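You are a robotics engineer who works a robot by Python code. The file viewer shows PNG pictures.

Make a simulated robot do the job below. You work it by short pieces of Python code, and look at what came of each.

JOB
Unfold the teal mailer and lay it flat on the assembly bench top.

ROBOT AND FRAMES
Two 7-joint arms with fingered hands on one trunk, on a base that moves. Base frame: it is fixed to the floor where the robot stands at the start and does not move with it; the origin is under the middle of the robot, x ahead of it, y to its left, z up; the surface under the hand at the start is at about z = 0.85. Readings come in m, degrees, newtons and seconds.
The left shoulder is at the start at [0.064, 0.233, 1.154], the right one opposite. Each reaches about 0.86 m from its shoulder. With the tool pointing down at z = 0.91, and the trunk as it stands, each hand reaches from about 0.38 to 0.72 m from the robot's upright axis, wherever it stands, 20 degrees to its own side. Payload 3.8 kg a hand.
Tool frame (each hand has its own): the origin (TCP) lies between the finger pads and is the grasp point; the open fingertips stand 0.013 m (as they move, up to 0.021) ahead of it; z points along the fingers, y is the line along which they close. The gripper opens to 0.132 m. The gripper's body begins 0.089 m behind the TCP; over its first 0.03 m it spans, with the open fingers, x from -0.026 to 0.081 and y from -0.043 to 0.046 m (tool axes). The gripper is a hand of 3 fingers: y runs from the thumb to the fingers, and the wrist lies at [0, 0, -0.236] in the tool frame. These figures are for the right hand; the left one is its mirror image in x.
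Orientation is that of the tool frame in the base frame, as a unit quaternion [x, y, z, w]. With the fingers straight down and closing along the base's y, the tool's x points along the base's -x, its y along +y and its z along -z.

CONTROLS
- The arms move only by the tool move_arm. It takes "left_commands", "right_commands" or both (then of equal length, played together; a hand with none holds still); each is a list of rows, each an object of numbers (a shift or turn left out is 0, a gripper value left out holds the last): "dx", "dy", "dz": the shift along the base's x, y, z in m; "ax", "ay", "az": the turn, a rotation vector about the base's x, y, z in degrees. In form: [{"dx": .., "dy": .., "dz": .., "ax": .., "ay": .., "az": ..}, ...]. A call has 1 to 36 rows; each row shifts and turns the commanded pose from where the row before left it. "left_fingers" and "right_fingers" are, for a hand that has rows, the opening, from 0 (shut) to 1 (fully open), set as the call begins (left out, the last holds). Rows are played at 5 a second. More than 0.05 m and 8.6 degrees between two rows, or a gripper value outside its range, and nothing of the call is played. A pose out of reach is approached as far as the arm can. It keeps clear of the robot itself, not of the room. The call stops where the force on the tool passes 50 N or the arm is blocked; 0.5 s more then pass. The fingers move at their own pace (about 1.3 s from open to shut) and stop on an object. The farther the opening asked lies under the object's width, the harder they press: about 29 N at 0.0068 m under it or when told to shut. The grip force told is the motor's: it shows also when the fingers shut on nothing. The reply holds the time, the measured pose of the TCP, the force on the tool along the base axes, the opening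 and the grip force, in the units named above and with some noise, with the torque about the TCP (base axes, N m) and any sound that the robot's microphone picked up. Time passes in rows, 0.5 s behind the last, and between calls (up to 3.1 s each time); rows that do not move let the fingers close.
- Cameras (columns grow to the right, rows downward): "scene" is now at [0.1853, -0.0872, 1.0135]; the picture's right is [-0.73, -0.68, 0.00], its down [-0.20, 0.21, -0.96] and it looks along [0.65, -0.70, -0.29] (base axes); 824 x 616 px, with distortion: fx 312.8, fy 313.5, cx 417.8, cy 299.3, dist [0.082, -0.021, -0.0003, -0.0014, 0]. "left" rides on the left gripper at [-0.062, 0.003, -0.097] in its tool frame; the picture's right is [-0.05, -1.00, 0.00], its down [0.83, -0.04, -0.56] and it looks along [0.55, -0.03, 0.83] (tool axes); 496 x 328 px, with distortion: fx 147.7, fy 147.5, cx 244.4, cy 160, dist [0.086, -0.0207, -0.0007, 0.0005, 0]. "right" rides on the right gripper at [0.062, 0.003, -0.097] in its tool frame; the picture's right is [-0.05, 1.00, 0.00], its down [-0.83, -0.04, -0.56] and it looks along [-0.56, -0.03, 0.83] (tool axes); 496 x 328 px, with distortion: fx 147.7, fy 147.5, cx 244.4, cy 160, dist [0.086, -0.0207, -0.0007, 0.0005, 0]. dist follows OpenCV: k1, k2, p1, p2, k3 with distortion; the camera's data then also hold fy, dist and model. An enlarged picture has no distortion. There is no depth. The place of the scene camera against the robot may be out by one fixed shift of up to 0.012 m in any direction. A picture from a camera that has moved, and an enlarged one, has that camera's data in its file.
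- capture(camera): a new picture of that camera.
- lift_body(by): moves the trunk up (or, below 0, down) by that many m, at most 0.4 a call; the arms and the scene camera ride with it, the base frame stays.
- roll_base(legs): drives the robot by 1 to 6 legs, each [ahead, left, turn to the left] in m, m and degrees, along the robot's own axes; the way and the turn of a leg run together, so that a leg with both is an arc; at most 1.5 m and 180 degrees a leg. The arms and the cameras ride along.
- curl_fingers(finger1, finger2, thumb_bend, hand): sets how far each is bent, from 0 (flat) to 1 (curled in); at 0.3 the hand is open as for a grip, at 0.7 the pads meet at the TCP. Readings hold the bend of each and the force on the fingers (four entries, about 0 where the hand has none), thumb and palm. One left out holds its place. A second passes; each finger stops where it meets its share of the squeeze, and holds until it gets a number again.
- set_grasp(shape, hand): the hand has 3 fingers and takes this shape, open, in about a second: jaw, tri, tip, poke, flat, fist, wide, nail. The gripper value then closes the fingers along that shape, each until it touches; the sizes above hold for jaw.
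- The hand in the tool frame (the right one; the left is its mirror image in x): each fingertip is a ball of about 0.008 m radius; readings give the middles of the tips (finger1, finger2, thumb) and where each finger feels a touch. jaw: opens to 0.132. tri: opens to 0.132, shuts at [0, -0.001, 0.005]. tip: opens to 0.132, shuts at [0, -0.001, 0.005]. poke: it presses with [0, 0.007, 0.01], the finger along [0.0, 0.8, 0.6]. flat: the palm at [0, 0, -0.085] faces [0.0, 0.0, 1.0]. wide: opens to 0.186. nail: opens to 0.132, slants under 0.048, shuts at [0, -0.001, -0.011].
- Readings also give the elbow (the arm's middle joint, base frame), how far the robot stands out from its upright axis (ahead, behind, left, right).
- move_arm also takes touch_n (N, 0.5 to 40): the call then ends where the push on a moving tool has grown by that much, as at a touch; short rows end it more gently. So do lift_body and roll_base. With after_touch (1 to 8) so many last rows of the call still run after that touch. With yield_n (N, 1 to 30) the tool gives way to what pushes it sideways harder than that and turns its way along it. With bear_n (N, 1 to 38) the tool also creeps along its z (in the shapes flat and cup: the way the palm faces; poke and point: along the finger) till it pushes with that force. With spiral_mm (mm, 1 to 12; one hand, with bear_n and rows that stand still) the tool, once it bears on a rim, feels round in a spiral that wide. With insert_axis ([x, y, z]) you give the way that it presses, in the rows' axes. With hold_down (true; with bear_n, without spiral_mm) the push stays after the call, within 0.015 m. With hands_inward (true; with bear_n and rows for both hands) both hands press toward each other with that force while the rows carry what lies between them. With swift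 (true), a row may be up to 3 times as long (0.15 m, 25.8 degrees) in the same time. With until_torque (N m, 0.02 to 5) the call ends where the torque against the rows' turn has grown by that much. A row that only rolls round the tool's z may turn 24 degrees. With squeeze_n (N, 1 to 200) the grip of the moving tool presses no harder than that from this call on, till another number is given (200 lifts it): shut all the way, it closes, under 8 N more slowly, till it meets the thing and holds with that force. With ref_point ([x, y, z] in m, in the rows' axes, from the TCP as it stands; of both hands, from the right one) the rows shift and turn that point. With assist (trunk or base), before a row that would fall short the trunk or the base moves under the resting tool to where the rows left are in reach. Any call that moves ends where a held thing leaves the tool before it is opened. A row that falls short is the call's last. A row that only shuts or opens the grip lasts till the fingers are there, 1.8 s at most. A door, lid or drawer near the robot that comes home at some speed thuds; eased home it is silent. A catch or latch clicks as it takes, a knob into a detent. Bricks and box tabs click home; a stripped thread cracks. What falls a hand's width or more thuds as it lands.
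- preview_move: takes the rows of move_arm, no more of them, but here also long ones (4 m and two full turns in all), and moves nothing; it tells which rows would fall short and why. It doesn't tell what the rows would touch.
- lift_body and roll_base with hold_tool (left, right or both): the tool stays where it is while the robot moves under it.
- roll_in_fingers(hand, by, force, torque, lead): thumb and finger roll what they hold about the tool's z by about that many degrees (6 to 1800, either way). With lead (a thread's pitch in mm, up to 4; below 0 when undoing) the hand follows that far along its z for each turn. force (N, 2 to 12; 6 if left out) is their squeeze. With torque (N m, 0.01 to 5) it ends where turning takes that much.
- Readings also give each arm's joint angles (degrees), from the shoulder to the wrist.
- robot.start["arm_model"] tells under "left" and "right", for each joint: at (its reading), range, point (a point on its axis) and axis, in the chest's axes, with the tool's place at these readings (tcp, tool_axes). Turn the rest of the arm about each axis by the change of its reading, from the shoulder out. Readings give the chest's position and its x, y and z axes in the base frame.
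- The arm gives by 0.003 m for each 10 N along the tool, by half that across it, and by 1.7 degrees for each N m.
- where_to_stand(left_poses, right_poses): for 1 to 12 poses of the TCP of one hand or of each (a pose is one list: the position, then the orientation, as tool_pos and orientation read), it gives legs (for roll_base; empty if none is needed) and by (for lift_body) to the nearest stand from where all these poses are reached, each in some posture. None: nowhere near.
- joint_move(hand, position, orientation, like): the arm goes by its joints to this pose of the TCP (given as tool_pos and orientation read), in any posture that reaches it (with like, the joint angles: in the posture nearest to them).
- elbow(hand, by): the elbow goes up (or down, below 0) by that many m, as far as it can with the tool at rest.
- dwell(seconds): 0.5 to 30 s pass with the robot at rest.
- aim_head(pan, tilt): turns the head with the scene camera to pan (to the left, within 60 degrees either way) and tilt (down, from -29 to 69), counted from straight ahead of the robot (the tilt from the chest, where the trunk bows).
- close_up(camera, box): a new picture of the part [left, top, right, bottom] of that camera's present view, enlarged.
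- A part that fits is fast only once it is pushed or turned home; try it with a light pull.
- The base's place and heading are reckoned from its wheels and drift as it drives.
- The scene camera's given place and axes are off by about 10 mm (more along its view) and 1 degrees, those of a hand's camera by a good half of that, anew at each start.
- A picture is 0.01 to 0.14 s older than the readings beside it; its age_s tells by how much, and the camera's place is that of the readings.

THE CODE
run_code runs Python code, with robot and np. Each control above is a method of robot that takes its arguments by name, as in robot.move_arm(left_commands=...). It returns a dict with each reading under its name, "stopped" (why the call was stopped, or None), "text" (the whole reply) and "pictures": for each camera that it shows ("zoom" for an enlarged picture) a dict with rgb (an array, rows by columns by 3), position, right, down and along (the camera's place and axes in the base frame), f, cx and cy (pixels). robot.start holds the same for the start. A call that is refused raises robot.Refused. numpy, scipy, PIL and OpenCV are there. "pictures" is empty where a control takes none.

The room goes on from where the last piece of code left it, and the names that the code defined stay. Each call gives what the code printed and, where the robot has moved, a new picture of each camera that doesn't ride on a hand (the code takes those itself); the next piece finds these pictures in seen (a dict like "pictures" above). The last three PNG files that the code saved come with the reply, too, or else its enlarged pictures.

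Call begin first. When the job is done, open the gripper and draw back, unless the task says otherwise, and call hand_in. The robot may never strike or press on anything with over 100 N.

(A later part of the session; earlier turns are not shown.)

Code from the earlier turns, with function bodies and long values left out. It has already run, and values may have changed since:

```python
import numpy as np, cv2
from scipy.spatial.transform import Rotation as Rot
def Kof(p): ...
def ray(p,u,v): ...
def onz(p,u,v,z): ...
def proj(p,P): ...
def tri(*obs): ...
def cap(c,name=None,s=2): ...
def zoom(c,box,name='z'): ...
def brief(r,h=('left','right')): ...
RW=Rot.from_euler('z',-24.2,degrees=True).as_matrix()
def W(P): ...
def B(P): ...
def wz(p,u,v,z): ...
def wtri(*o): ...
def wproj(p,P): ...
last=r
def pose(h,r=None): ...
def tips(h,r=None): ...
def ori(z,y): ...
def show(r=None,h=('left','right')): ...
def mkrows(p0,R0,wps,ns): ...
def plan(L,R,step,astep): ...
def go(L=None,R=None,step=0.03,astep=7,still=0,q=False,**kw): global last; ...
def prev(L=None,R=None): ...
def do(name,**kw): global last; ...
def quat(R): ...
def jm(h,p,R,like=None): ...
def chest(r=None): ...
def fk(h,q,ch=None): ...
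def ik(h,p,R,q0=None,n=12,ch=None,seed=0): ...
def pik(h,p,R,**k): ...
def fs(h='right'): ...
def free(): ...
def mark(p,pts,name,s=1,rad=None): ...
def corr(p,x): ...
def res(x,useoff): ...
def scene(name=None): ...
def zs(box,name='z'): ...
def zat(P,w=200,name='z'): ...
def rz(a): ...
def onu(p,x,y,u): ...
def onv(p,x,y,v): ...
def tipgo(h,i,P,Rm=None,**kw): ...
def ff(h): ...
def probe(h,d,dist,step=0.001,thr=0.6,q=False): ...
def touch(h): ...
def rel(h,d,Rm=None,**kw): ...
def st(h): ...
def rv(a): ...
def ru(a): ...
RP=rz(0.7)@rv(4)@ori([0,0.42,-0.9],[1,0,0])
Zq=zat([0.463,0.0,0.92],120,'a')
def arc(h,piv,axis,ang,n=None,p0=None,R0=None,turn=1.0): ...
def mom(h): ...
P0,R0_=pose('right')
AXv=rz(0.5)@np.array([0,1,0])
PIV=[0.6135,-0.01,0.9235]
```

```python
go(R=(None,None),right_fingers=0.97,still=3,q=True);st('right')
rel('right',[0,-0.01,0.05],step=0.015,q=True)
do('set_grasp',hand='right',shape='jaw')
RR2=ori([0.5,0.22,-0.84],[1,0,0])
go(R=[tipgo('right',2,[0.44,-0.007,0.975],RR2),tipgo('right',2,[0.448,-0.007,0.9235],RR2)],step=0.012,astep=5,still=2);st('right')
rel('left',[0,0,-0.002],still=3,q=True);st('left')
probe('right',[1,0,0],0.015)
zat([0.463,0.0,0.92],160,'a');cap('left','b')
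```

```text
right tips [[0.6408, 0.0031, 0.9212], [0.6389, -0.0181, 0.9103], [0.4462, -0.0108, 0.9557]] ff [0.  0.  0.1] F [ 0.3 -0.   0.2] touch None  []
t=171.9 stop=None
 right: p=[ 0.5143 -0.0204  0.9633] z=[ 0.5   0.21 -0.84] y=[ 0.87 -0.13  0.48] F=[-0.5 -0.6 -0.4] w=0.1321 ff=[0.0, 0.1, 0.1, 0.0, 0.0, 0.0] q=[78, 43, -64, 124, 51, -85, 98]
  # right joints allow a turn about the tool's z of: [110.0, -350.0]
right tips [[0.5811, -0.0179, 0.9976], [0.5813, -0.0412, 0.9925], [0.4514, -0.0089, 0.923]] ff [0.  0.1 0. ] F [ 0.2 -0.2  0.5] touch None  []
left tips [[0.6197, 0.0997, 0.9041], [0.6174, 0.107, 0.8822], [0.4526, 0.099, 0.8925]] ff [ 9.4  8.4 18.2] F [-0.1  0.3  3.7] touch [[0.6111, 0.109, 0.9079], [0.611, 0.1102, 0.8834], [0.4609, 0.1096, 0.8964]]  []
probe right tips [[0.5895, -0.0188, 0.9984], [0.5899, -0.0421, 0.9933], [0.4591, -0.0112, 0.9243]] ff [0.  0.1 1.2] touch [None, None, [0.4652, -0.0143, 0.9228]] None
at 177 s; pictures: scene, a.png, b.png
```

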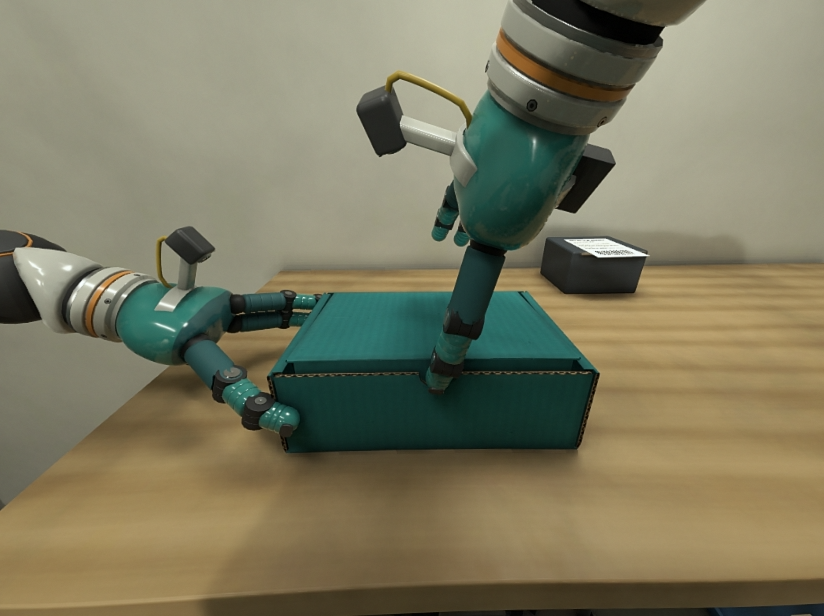

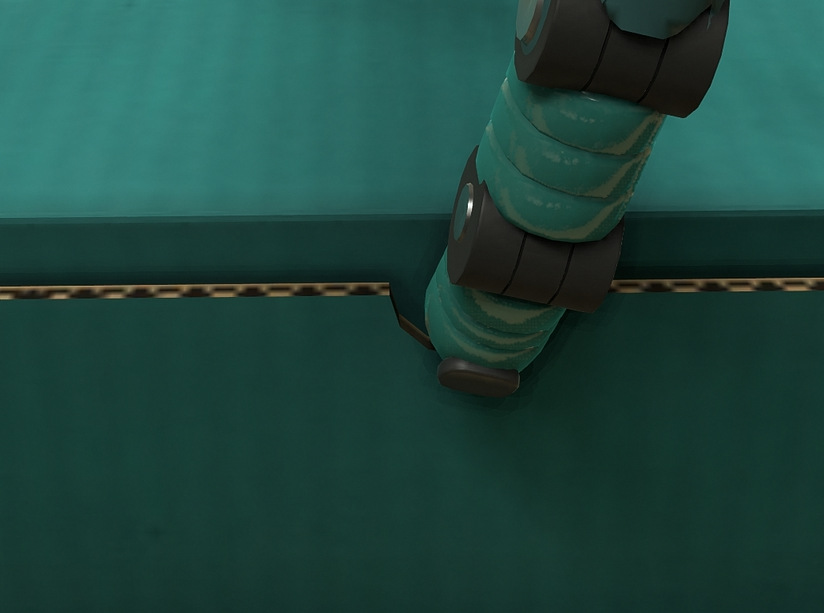

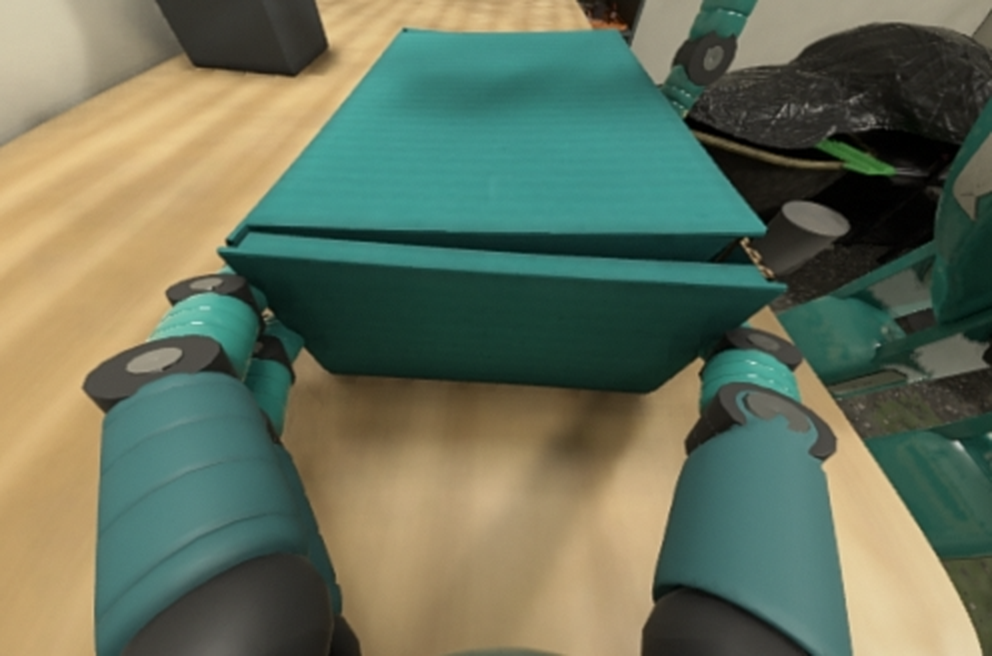

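```python
rel('right',[-0.001,0.0035,0],still=2,q=True);st('right')
for i in range(8):
    rel('right',[0.0012,0,0],still=2,q=True);st('right')
    if ff('right')[2]>4: break
zat([0.463,0.0,0.92],160,'a');cap('left','b')
```

```text
right tips [[0.5869, -0.0148, 0.9999], [0.5873, -0.0381, 0.9947], [0.458, -0.0075, 0.9257]] ff [0.  0.  0.8] F [-1.  -0.3  0.1] touch [None, None, [0.4665, -0.0075, 0.9257]]  []
right tips [[0.589, -0.0143, 0.9988], [0.5894, -0.0376, 0.9936], [0.459, -0.0065, 0.9237]] ff [0.  0.1 0.6] F [-0.5 -0.1  0.5] touch [None, None, [0.4672, -0.0069, 0.9235]]  []
right tips [[0.5895, -0.015, 0.9985], [0.5899, -0.0383, 0.9933], [0.4582, -0.0071, 0.9237]] ff [0.1 0.1 1.2] F [-1.3  0.  -0.3] touch [None, None, [0.4668, -0.0074, 0.924]]  []
right tips [[0.5917, -0.0139, 0.9989], [0.5921, -0.0371, 0.9938], [0.4604, -0.006, 0.9243]] ff [0.1 0.  2.1] F [-2.  -0.3 -0.3] touch [None, None, [0.4689, -0.0063, 0.9241]]  []
right tips [[0.5926, -0.0134, 0.998], [0.5931, -0.0367, 0.9929], [0.4612, -0.0059, 0.9236]] ff [0.  0.1 2.8] F [-2.6 -0.5 -0.2] touch [None, None, [0.4699, -0.0059, 0.9235]]  []
right tips [[0.593, -0.0137, 0.998], [0.5933, -0.037, 0.9929], [0.4621, -0.0065, 0.9242]] ff [0.1 0.1 3.4] F [-3.5 -1.2 -0.1] touch [None, None, [0.4692, -0.0066, 0.9237]]  []
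right tips [[0.5936, -0.0139, 0.9975], [0.594, -0.0372, 0.9923], [0.4627, -0.0066, 0.9238]] ff [0.  0.1 3.7] F [-4.  -0.9  1. ] touch [None, None, [0.4709, -0.0074, 0.9239]]  []
right tips [[0.5962, -0.0145, 0.9962], [0.5965, -0.0377, 0.9911], [0.4651, -0.0071, 0.9222]] ff [0.1 0.  4.4] F [-4.  -1.2 -0.1] touch [None, None, [0.4722, -0.0069, 0.9226]]  []
at 184 s; pictures: scene, a.png, b.png
```

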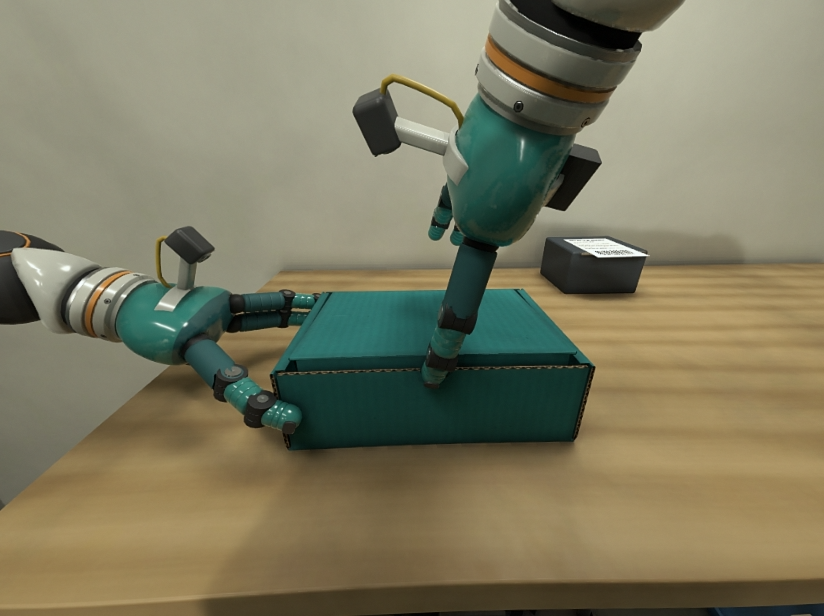

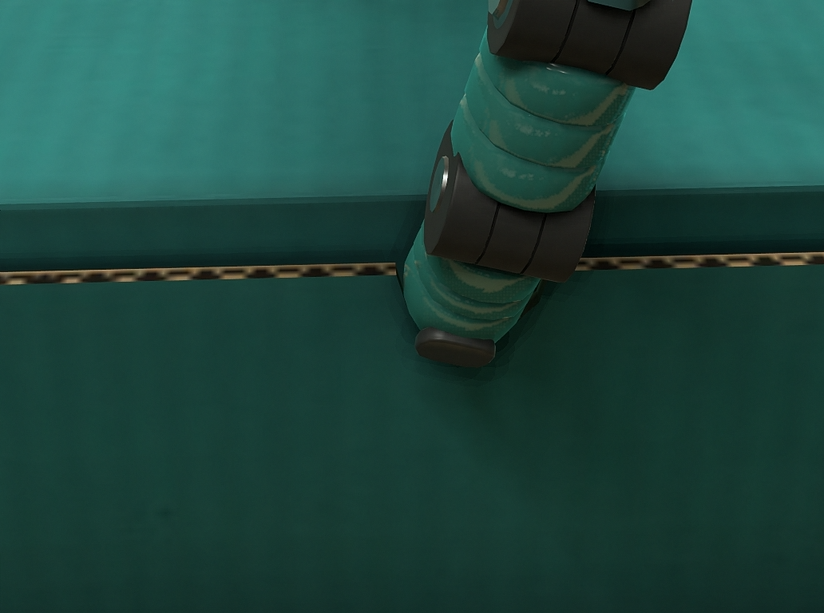

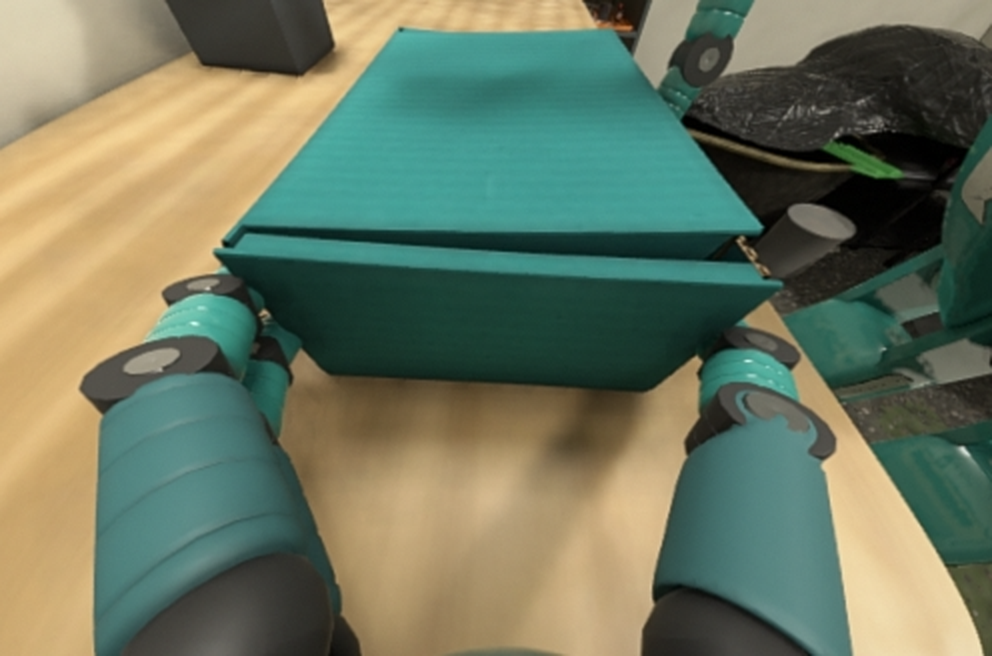

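```python
P0,R0_=pose('right');T0=tips('right')[2];PIV=np.array([0.617,0,0.924])
def tharc(a): 
    Q=rv(a);return (P0+(PIV+Q@(T0-PIV)-T0),R0_)
for a in (1.5,3,4.5,6,8):
    go(R=tharc(a),step=0.003,still=1,q=True);st('right')
st('left')
zat([0.50,0.0,0.90],380,'a');cap('left','b')
```

```text
right tips [[0.5954, -0.0138, 1.0013], [0.5958, -0.037, 0.9961], [0.465, -0.0063, 0.9264]] ff [0.1 0.1 4. ] F [-3.5 -1.  -0.9] touch [None, None, [0.4727, -0.0071, 0.9264]]  []
right tips [[0.5969, -0.0155, 1.003], [0.5973, -0.0387, 0.9978], [0.4662, -0.008, 0.9287]] ff [0.  0.1 4.1] F [-3.3 -0.2 -1.9] touch [None, None, [0.4735, -0.0078, 0.9286]]  []
right tips [[0.596, -0.0143, 1.0086], [0.5964, -0.0376, 1.0035], [0.4654, -0.0066, 0.9341]] ff [0.  0.  3.8] F [-3.5 -1.3 -1.1] touch [None, None, [0.4731, -0.0069, 0.9341]]  []
right tips [[0.5985, -0.0154, 1.0123], [0.5989, -0.0386, 1.0072], [0.468, -0.0079, 0.9379]] ff [0.  0.  3.7] F [-3.8 -2.1 -0.6] touch [None, None, [0.4749, -0.0077, 0.9372]]  []
right tips [[0.597, -0.0131, 1.0175], [0.5973, -0.0364, 1.0124], [0.4665, -0.006, 0.9441]] ff [0.  0.1 3.2] F [-3.8 -1.6 -1.2] touch [None, None, [0.4741, -0.0059, 0.9434]]  []
left tips [[0.6234, 0.1032, 0.9041], [0.621, 0.1091, 0.8806], [0.4579, 0.099, 0.8911]] ff [10.6  9.2 15.2] F [3.9 0.6 2.2] touch [[0.6162, 0.1124, 0.9069], [0.6146, 0.1142, 0.8835], [0.4638, 0.1091, 0.895]]  []
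at 188 s; pictures: scene, a.png, b.png
```

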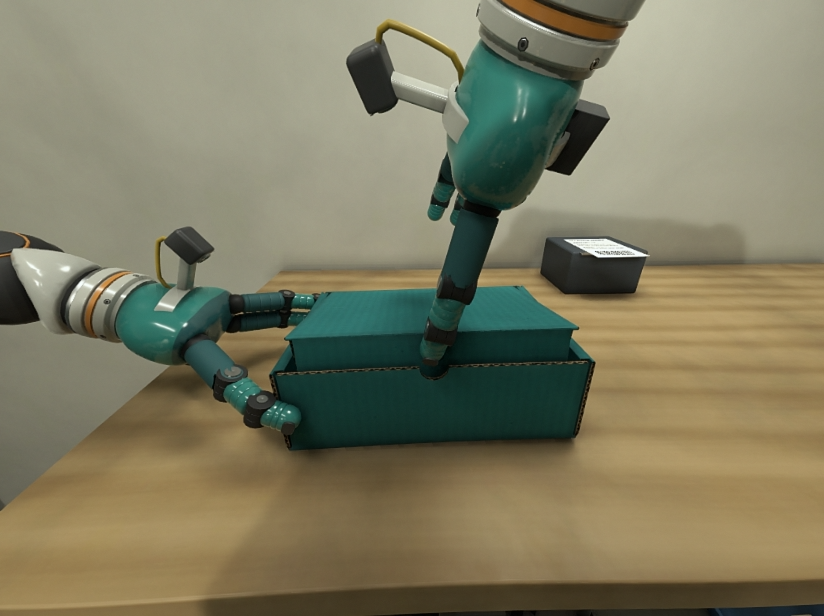

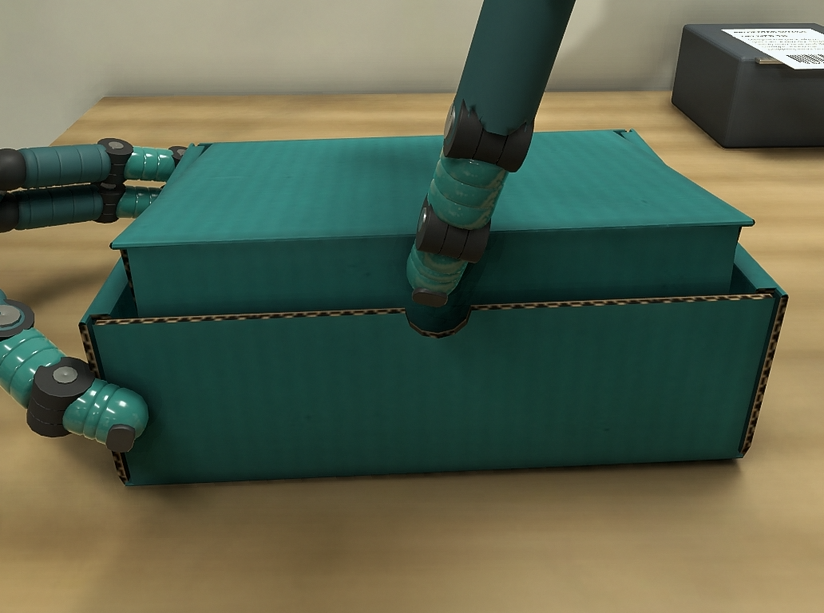

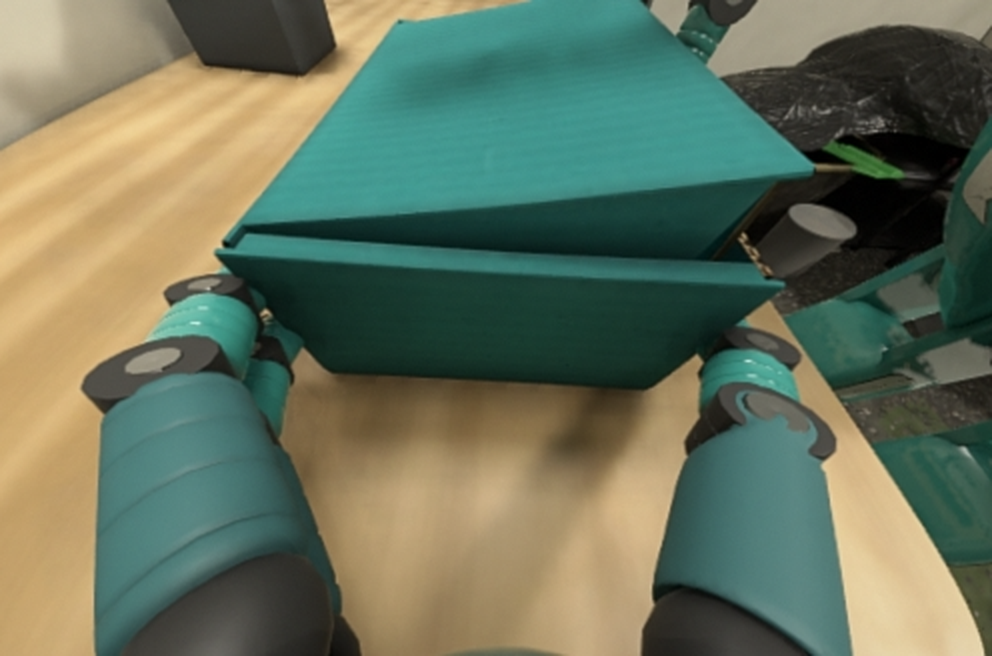

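```python
for a in (11,14,17,20,23):
    go(R=tharc(a),step=0.004,still=1,q=True);st('right')
st('left')
zat([0.50,0.0,0.92],400,'a');cap('left','b')
```

```text
right tips [[0.5996, -0.0145, 1.0271], [0.5999, -0.0377, 1.0219], [0.4693, -0.0073, 0.9534]] ff [0.  0.1 2.8] F [-3.   1.1 -0.9] touch [None, None, [0.4772, -0.007, 0.9524]]  []
right tips [[0.5995, -0.0145, 1.033], [0.5998, -0.0378, 1.0279], [0.469, -0.0074, 0.9596]] ff [0.1 0.1 2.4] F [-2.9 -0.6 -0.9] touch [None, None, [0.4773, -0.0072, 0.9584]]  []
right tips [[0.6015, -0.0145, 1.0398], [0.6019, -0.0377, 1.0347], [0.471, -0.0073, 0.9664]] ff [0.  0.1 2.6] F [-2.1 -0.2 -1.2] touch [None, None, [0.4788, -0.0069, 0.9653]]  []
right tips [[0.6044, -0.0142, 1.0478], [0.6047, -0.0374, 1.0427], [0.473, -0.0068, 0.974]] ff [0.  0.1 3.2] F [-3.7 -1.2 -0.6] touch [None, None, [0.4803, -0.0066, 0.9718]]  []
right tips [[0.6088, -0.0148, 1.0547], [0.6093, -0.0381, 1.0496], [0.4773, -0.0081, 0.9811]] ff [0.  0.1 3.4] F [-4.  -0.6  0.6] touch [None, None, [0.4849, -0.0076, 0.9794]]  []
left tips [[0.6231, 0.1023, 0.9041], [0.6207, 0.1082, 0.8806], [0.4568, 0.0982, 0.8915]] ff [10.6  9.2 15.3] F [3.3 0.9 2.7] touch [[0.6156, 0.1114, 0.9068], [0.6151, 0.1126, 0.8832], [0.4635, 0.1072, 0.8949]]  []
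at 192 s; pictures: scene, a.png, b.png
```

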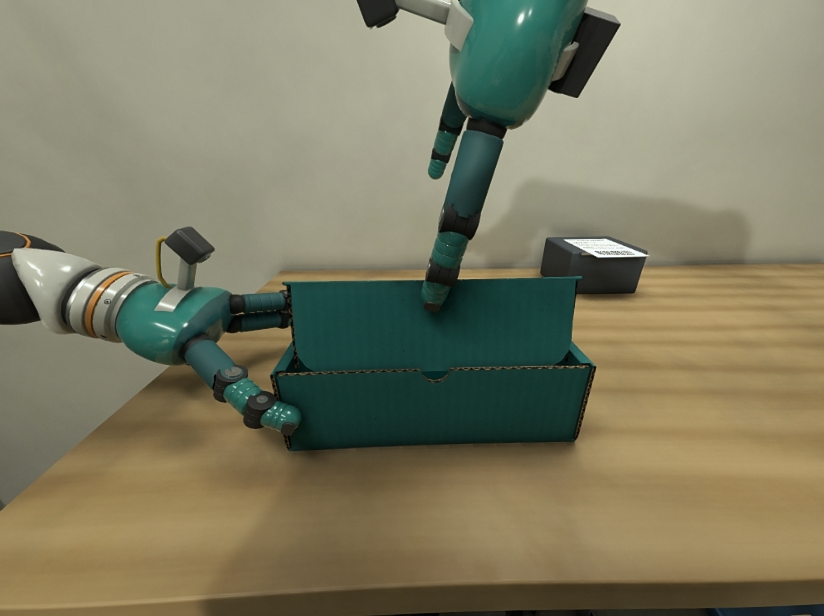

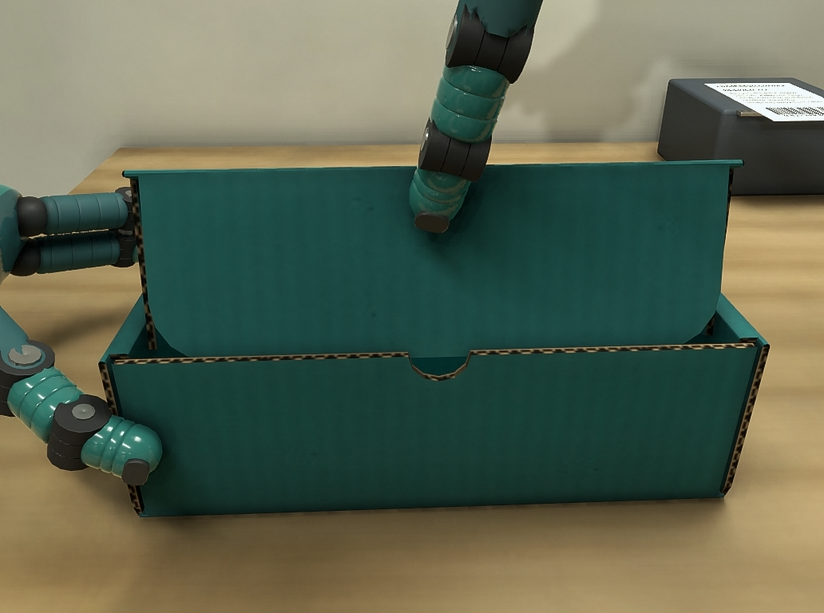

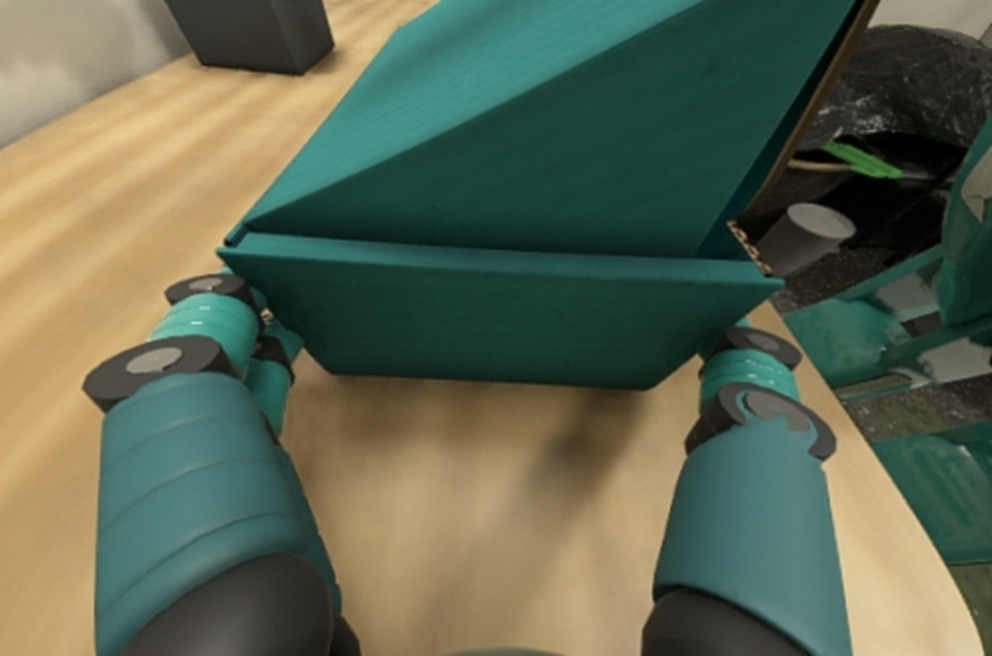

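```python
for a in (26,29,32,35,38,41,44):
    go(R=tharc(a),step=0.004,still=1,q=True);st('right')
    if ff('right')[2]<0.4: break
zat([0.50,0.0,0.94],440,'a');cap('left','b');show()
```

```text
right tips [[0.6095, -0.0147, 1.0654], [0.6098, -0.038, 1.0603], [0.478, -0.007, 0.9918]] ff [0.1 0.  4. ] F [-3.9 -1.   1.6] touch [None, None, [0.4851, -0.0074, 0.9886]]  []
right tips [[0.6132, -0.0162, 1.0683], [0.6135, -0.0394, 1.0631], [0.4815, -0.0087, 0.9951]] ff [0. 0. 5.] F [-4.9 -0.9  2. ] touch [None, None, [0.4877, -0.0086, 0.9915]]  []
right tips [[0.6186, -0.0151, 1.0773], [0.6189, -0.0384, 1.0722], [0.4869, -0.0077, 1.0041]] ff [0.  0.  5.7] F [-5.1 -1.8  1.8] touch [None, None, [0.4926, -0.0075, 0.9998]]  []
right tips [[0.6212, -0.0128, 1.0841], [0.6217, -0.036, 1.0791], [0.491, -0.0068, 1.0105]] ff [0.  0.1 5.9] F [-5.4 -2.6  2.5] touch [None, None, [0.4955, -0.0069, 1.0069]]  []
right tips [[0.6285, -0.0153, 1.0901], [0.6288, -0.0386, 1.085], [0.4989, -0.0075, 1.0157]] ff [0.1 0.1 6.5] F [-5.7 -4.   3.2] touch [None, None, [0.5031, -0.0073, 1.0104]]  []
right tips [[0.6334, -0.0146, 1.0977], [0.6337, -0.0379, 1.0925], [0.5054, -0.0066, 1.0233]] ff [0.  0.  5.4] F [-5.5 -3.1  2.1] touch [None, None, [0.5102, -0.0076, 1.0185]]  []
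right tips [[0.637, -0.0142, 1.1015], [0.6373, -0.0375, 1.0963], [0.5068, -0.0069, 1.0276]] ff [0.1 0.  4.6] F [-4.2 -2.8  1.9] touch [None, None, [0.5128, -0.0061, 1.0211]]  []
t=198.8 stop=None
 left: p=[0.5396 0.102  0.8915] z=[ 0.04 -0.94 -0.34] y=[1.   0.04 0.  ] F=[4.7 1.2 1.9] w=0.1527 ff=[10.1, 8.6, 0.0, 0.0, 12.9, 0.0] q=[34, 41, -22, 86, 113, -68, 14]
 right: p=[ 0.5702 -0.0172  1.067 ] z=[ 0.5   0.22 -0.84] y=[ 0.87 -0.13  0.48] F=[-4.2 -2.8  1.9] w=0.1318 ff=[0.1, 0.0, 0.0, 0.0, 4.6, 0.1] q=[88, 44, -56, 111, 65, -87, 87]
  # right joints allow a turn about the tool's z of: [100.0, -270.0]
at 199 s; pictures: scene, a.png, b.png
```

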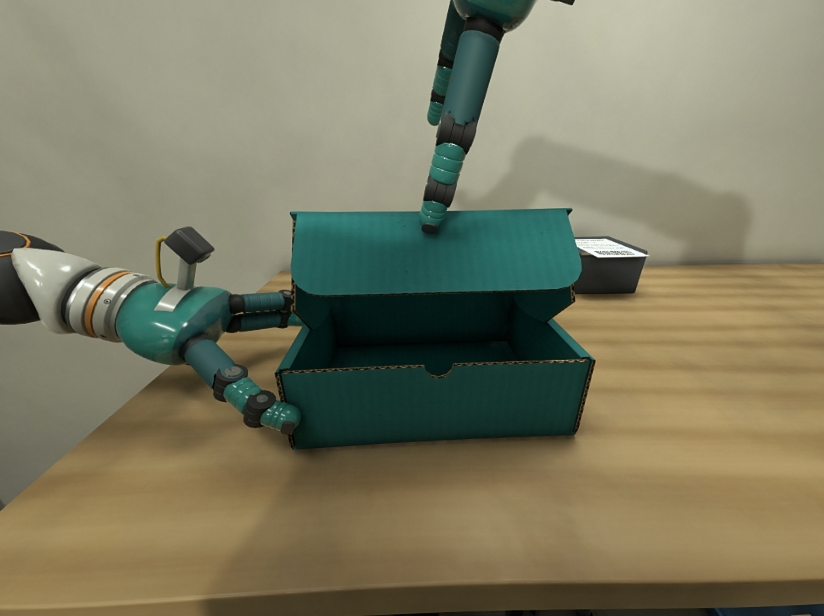

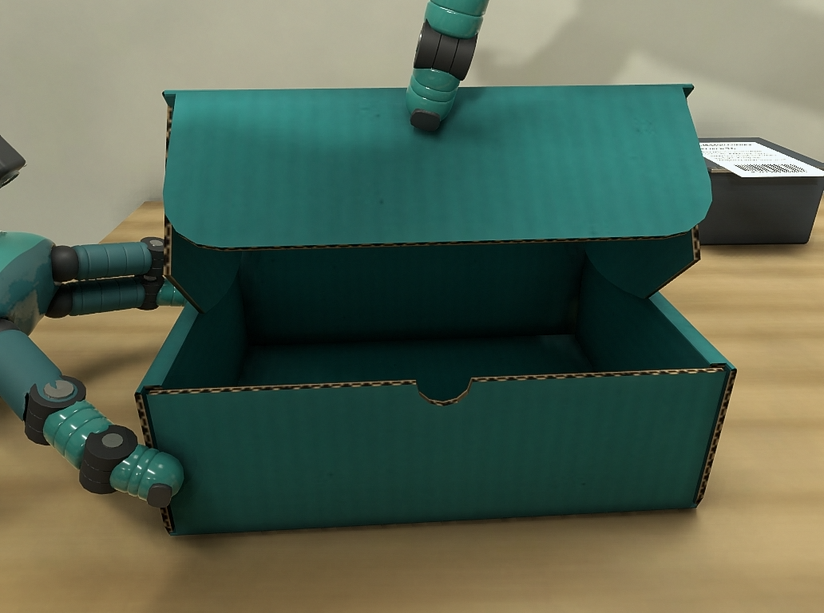

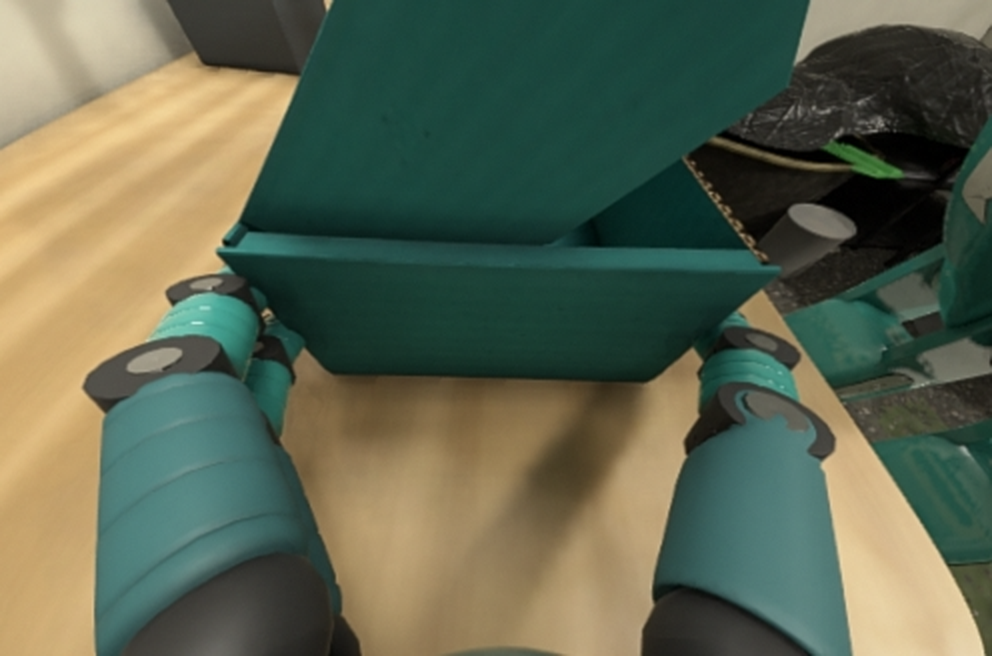

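```python
rel('right',[-0.008,0,0.002],step=0.002,q=True);st('right')
rel('right',[-0.015,-0.01,0.02],step=0.006,still=3,q=True);st('right');st('left')
Za=zat([0.50,0.0,0.94],440,'a');La=cap('left','b');Ra=cap('right','c')
```

```text
right tips [[0.6304, -0.0142, 1.1019], [0.6308, -0.0374, 1.0967], [0.5032, -0.0066, 1.0281]] ff [0.  0.  1.6] F [-2.4 -1.1  0.8] touch [None, None, [0.5074, -0.0061, 1.0221]]  []
right tips [[0.6155, -0.0232, 1.1226], [0.6159, -0.0464, 1.1174], [0.4856, -0.0146, 1.0484]] ff [0.  0.1 0. ] F [-0.4  0.3 -0.1] touch None  []
left tips [[0.6189, 0.0984, 0.9032], [0.6169, 0.1056, 0.8806], [0.4528, 0.0988, 0.8907]] ff [ 8.6  7.8 15.6] F [1.2 1.  3.2] touch [[0.612, 0.1071, 0.9068], [0.6113, 0.109, 0.8829], [0.4606, 0.1047, 0.8929]]  []
at 202 s; pictures: scene, a.png, b.png, c.png
```

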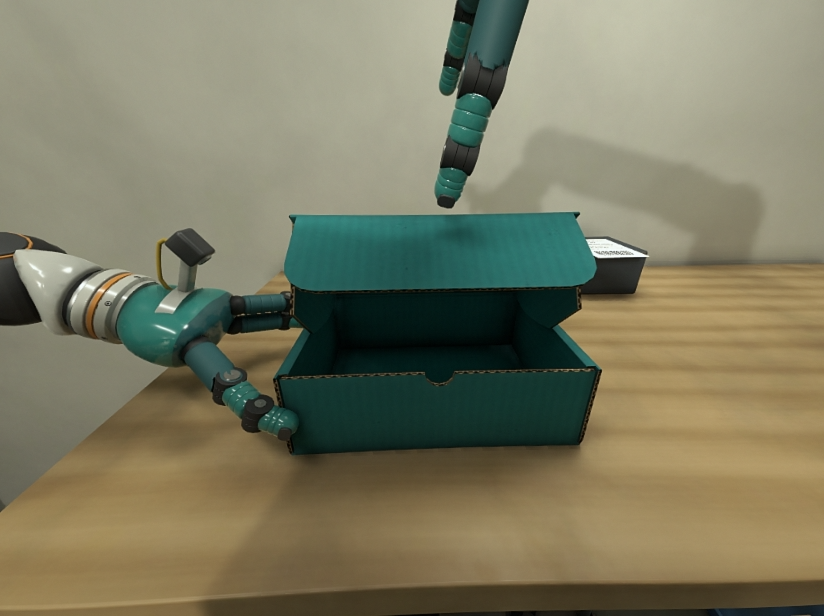

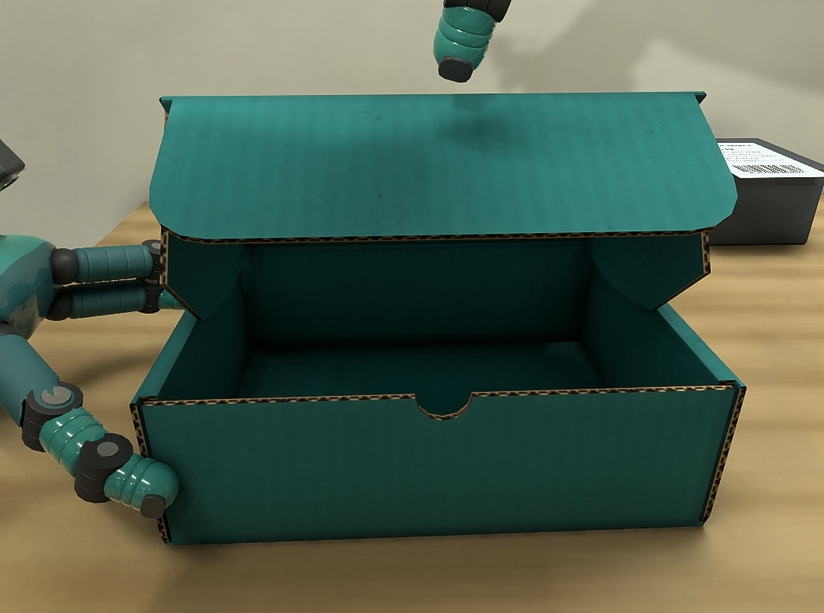

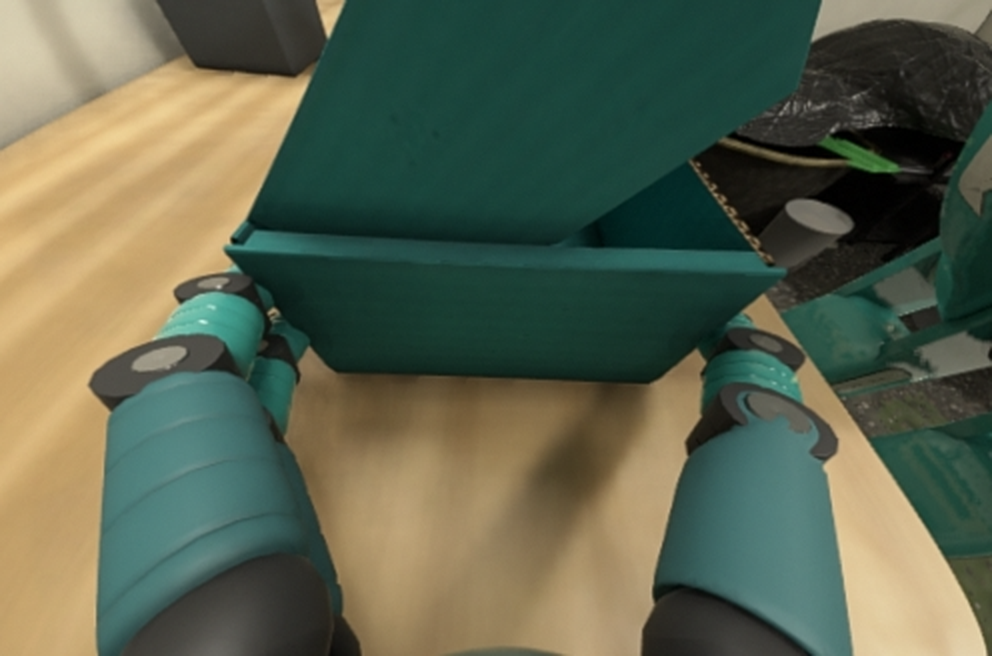

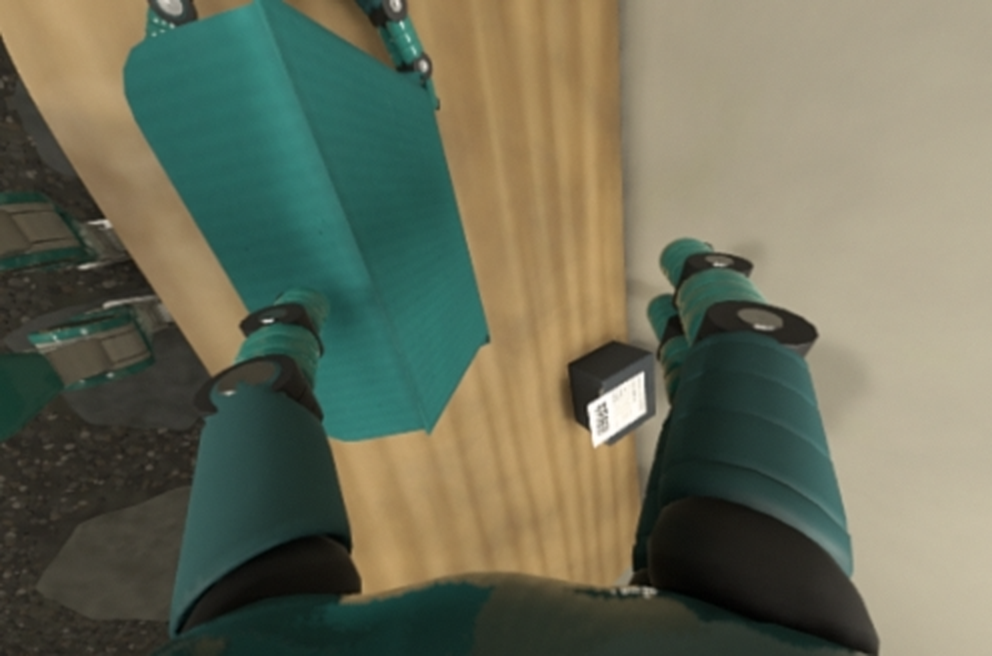

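```python
print('ER',wtri((Za,706,92),(Ra,431/2,433/2)),'EL',wtri((Za,161,97),(Ra,261/2,2/2)))
print('tuck tip R',wtri((Za,737,200),(Ra,345/2,441/2)),'L',wtri((Za,150,205),(Ra,135/2,45/2)))
print('bot',wz(Za,166,544,.85),wz(Za,705,525,.85),'top',wz(Za,131,405,.9225),wz(Za,747,387,.9225))
print('hingeR',wz(Ra,488/2,340/2,.924))
```

```text
ER (array([ 0.5228, -0.1145,  1.0254]), [0.0019, 0.0019]) EL (array([0.5133, 0.094 , 1.0258]), [0.0017, 0.0017])
tuck tip R (array([ 0.4752, -0.1099,  0.9975]), [0.0009, 0.0009]) L (array([0.4689, 0.0886, 0.9991]), [0.0006, 0.0006])
bot [0.4611 0.1043 0.85  ] [ 0.4695 -0.128   0.85  ] top [0.4616 0.1056 0.9225] [ 0.471  -0.1299  0.9225]
hingeR [ 0.6189 -0.1161  0.924 ]
at 202 s; pictures: none, as the robot has not moved
```

```python
go(R=[tipgo('right',2,[0.500,-0.008,1.034])],step=0.008,still=1,q=True)
probe('right',[0.7,0,-0.7],0.014,step=0.0015,thr=2.0)
PIV=np.array([0.615,0,0.924])
def polar(T): d=T-PIV; return np.hypot(d[0],d[2]),np.degrees(np.arctan2(d[2],-d[0]))
r_,a_=polar(tips('right')[2]);print(r_,a_)
while a_<92:
    a_+=4; f=ff('right')[2]; r_+=np.clip((f-2.5)*0.0006,-0.0015,0.0015)
    T=PIV+np.array([-r_*np.cos(np.radians(a_)),-0.008,r_*np.sin(np.radians(a_))])
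    go(R=tipgo('right',2,T,RR2),step=0.006,still=1,q=True)
    print(round(a_),round(r_,4),ff('right'),(np.array(last['right_wrist_force'])@RW).round(1),last['stopped'])
    if last['stopped'] or ff('right')[2]<0.3: break
show()
cap('left','b')
```

```text
probe right tips [[0.6328, -0.016, 1.1052], [0.633, -0.0393, 1.1001], [0.5008, -0.0073, 1.0308]] ff [0.1 0.  2.6] touch [None, None, [0.5056, -0.007, 1.0243]] None
0.15632287208972118 43.07606265360875
47 0.1564 [0.1 0.1 0.8] [-0.5 -0.   0.8] None
51 0.1554 [0.  0.  0.1] [ 0.7 -0.  -0.6] None
t=206.8 stop=None
 left: p=[0.537  0.1008 0.8916] z=[ 0.03 -0.94 -0.34] y=[1.   0.03 0.01] F=[0.4 0.4 3.5] w=0.1525 ff=[8.9, 8.2, 0.1, 0.1, 17.3, 0.0] q=[34, 41, -22, 86, 113, -68, 14]
 right: p=[ 0.5793 -0.0204  1.0833] z=[ 0.5   0.22 -0.84] y=[ 0.87 -0.13  0.48] F=[ 0.7 -0.  -0.6] w=0.132 ff=[0.0, 0.0, 0.1, 0.0, 0.1, 0.0] q=[90, 44, -56, 109, 67, -87, 85]
  # right joints allow a turn about the tool's z of: [100.0, -260.0]
at 207 s; pictures: scene, b.png
```

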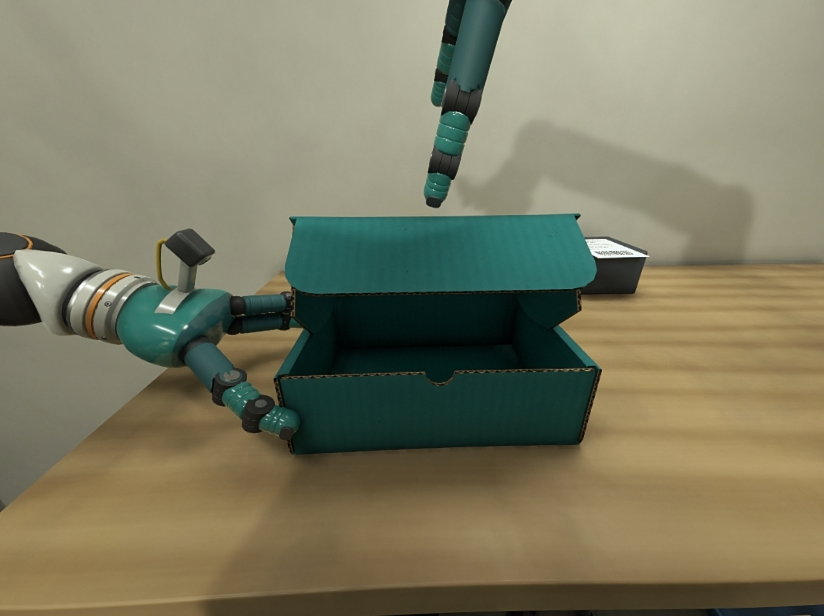

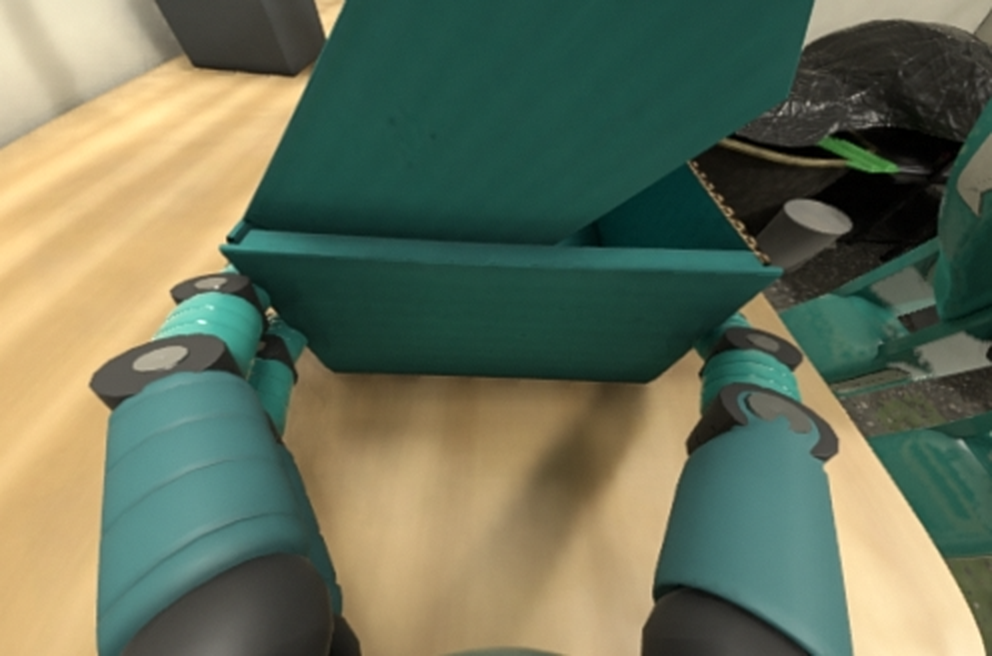

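```python
def pol2(r_,a_,v=-0.008): return PIV+np.array([-r_*np.cos(np.radians(a_)),v,r_*np.sin(np.radians(a_))])
go(R=[tipgo('right',2,pol2(0.168,45),RR2),tipgo('right',2,pol2(0.164,40),RR2)],step=0.008,still=1,q=True)
for r_ in np.arange(0.162,0.145,-0.0015):
    go(R=tipgo('right',2,pol2(r_,40),RR2),step=0.006,still=1,q=True)
    if ff('right')[2]>4.2: break
print(r_);st('right');a_=40
while a_<90:
    a_+=3; f=ff('right')[2]; r_+=np.clip((f-4.2)*0.0005,-0.0015,0.0015)
    go(R=tipgo('right',2,pol2(r_,a_),RR2),step=0.006,still=1,q=True)
    print(round(a_),round(r_,4),ff('right'),(np.array(last['right_wrist_force'])@RW).round(1),last['stopped'])
    if last['stopped'] or ff('right')[2]<0.3: break
show()
cap('left','b')
```

```text
0.153
right tips [[0.628, -0.0149, 1.097], [0.6285, -0.0382, 1.092], [0.4979, -0.0084, 1.0221]] ff [0.1 0.  4.6] F [-3.  -0.7  3.8] touch [None, None, [0.5018, -0.0081, 1.0171]]  []
43 0.1532 [0.  0.  3.3] [-3.2  0.8  1.9] None
46 0.1528 [0.  0.  4.3] [-3.6 -1.2  1.9] None
49 0.1528 [0.  0.1 3.6] [-3.4 -1.7  2.4] None
52 0.1525 [0.  0.  2.5] [-3.   0.1  2. ] None
55 0.1516 [0.  0.1 1. ] [-1.4  0.4  2.3] None
58 0.1502 [0.1 0.  0. ] [-0.1  0.2  0.9] None
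t=217.7 stop=None
 left: p=[0.5358 0.1002 0.8924] z=[ 0.03 -0.94 -0.34] y=[1.   0.03 0.01] F=[0.6 0.2 2.8] w=0.1515 ff=[8.6, 8.1, 0.0, 0.0, 15.5, 0.1] q=[34, 41, -23, 85, 113, -68, 14]
 right: p=[ 0.597  -0.0163  1.0913] z=[ 0.51  0.22 -0.83] y=[ 0.86 -0.12  0.49] F=[-0.1  0.2  0.9] w=0.1318 ff=[0.1, 0.0, 0.0, 0.0, 0.0, 0.0] q=[91, 43, -56, 104, 68, -86, 82]
  # right joints allow a turn about the tool's z of: [110.0, -260.0]
at 218 s; pictures: scene, b.png
```

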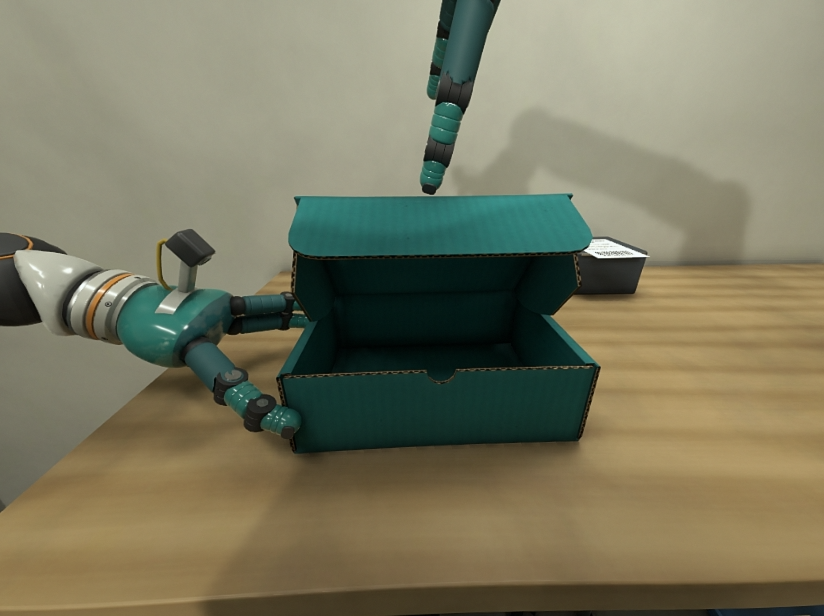

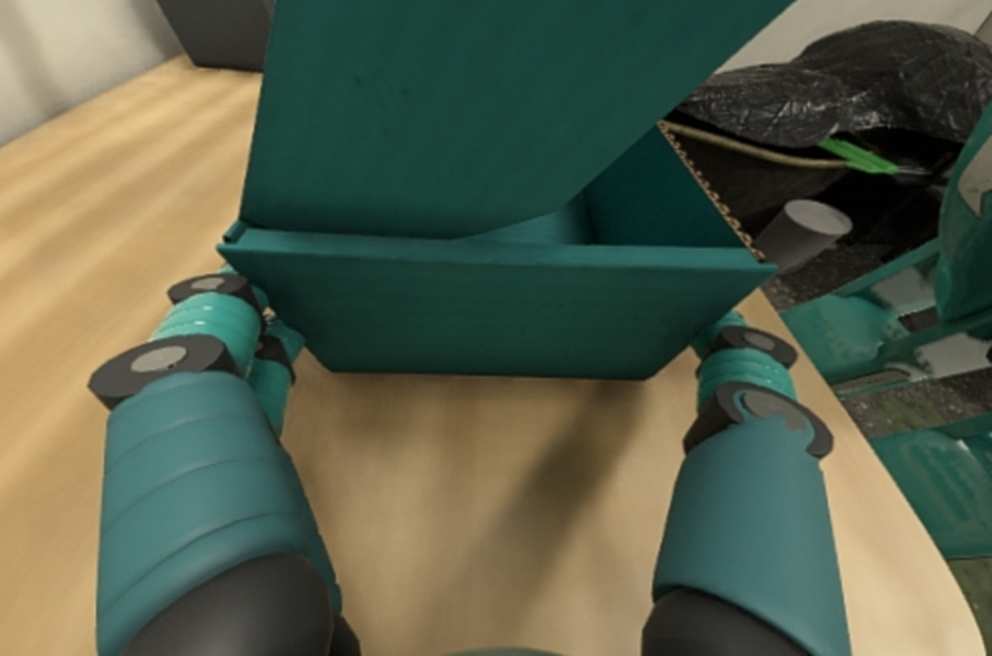

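```python
p=scene();print(wproj(p,[[0.488,-0.01,1.0225],[0.539,-0.01,1.041]]), onu(p,440,255,0.488))
RR3=ori([0.55,0.35,-0.76],[1,0,0])
go(R=[tipgo('right',2,[0.49,-0.03,1.065],RR3),tipgo('right',2,[0.468,-0.03,1.04],RR3),tipgo('right',2,[0.478,-0.02,1.008],RR3)],step=0.01,touch_n=4);st('right')
for a in (38,44,50,56,62):
    go(R=tipgo('right',2,pol2(0.158,a,-0.02),RR3),step=0.006,still=1,q=True);st('right')
cap('left','b');cap('right','c')
```

```text
[[439.5269 229.3579]
 [435.7918 191.1861]] [ 0.488  -0.0108  1.0051]
t=223.1 stop=None
 right: p=[ 0.5387 -0.0398  1.0506] z=[ 0.55  0.34 -0.76] y=[ 0.84 -0.23  0.5 ] F=[-1.4 -1.4  0.5] w=0.1317 ff=[0.0, 0.0, 0.0, 0.0, 1.5, 0.1] q=[78, 52, -53, 126, 59, -79, 95]
  # right joints allow a turn about the tool's z of: [110.0, -350.0]
right tips [[0.6036, -0.0442, 1.0884], [0.6039, -0.0662, 1.0795], [0.4771, -0.0214, 1.0099]] ff [0.  0.  1.5] F [-1.4 -1.4  0.5] touch [None, None, [0.4822, -0.0209, 1.0037]]  []
right tips [[0.6168, -0.0434, 1.1001], [0.6171, -0.0653, 1.0909], [0.4902, -0.0198, 1.022]] ff [0.  0.  1.2] F [-1.1  0.6  0. ] touch [None, None, [0.495, -0.0183, 1.0159]]  []
right tips [[0.6278, -0.0427, 1.1114], [0.6283, -0.0647, 1.1022], [0.5032, -0.0197, 1.0333]] ff [0.1 0.1 0.8] F [-1.1  0.4 -0.3] touch [None, None, [0.5061, -0.0195, 1.0255]]  []
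right tips [[0.6394, -0.0424, 1.1223], [0.6397, -0.0645, 1.1133], [0.5152, -0.0189, 1.0429]] ff [0. 0. 0.] F [-0.4 -0.4  0.6] touch None  []
right tips [[0.6504, -0.0424, 1.1342], [0.6508, -0.0644, 1.1252], [0.5261, -0.0195, 1.0548]] ff [0. 0. 0.] F [-0.1  0.3 -0.1] touch None  []
right tips [[0.665, -0.0428, 1.143], [0.6654, -0.0648, 1.1338], [0.5402, -0.0199, 1.0643]] ff [0.1 0.  0. ] F [-0.  -0.4  0.5] touch None  []
at 228 s; pictures: scene, b.png, c.png
```

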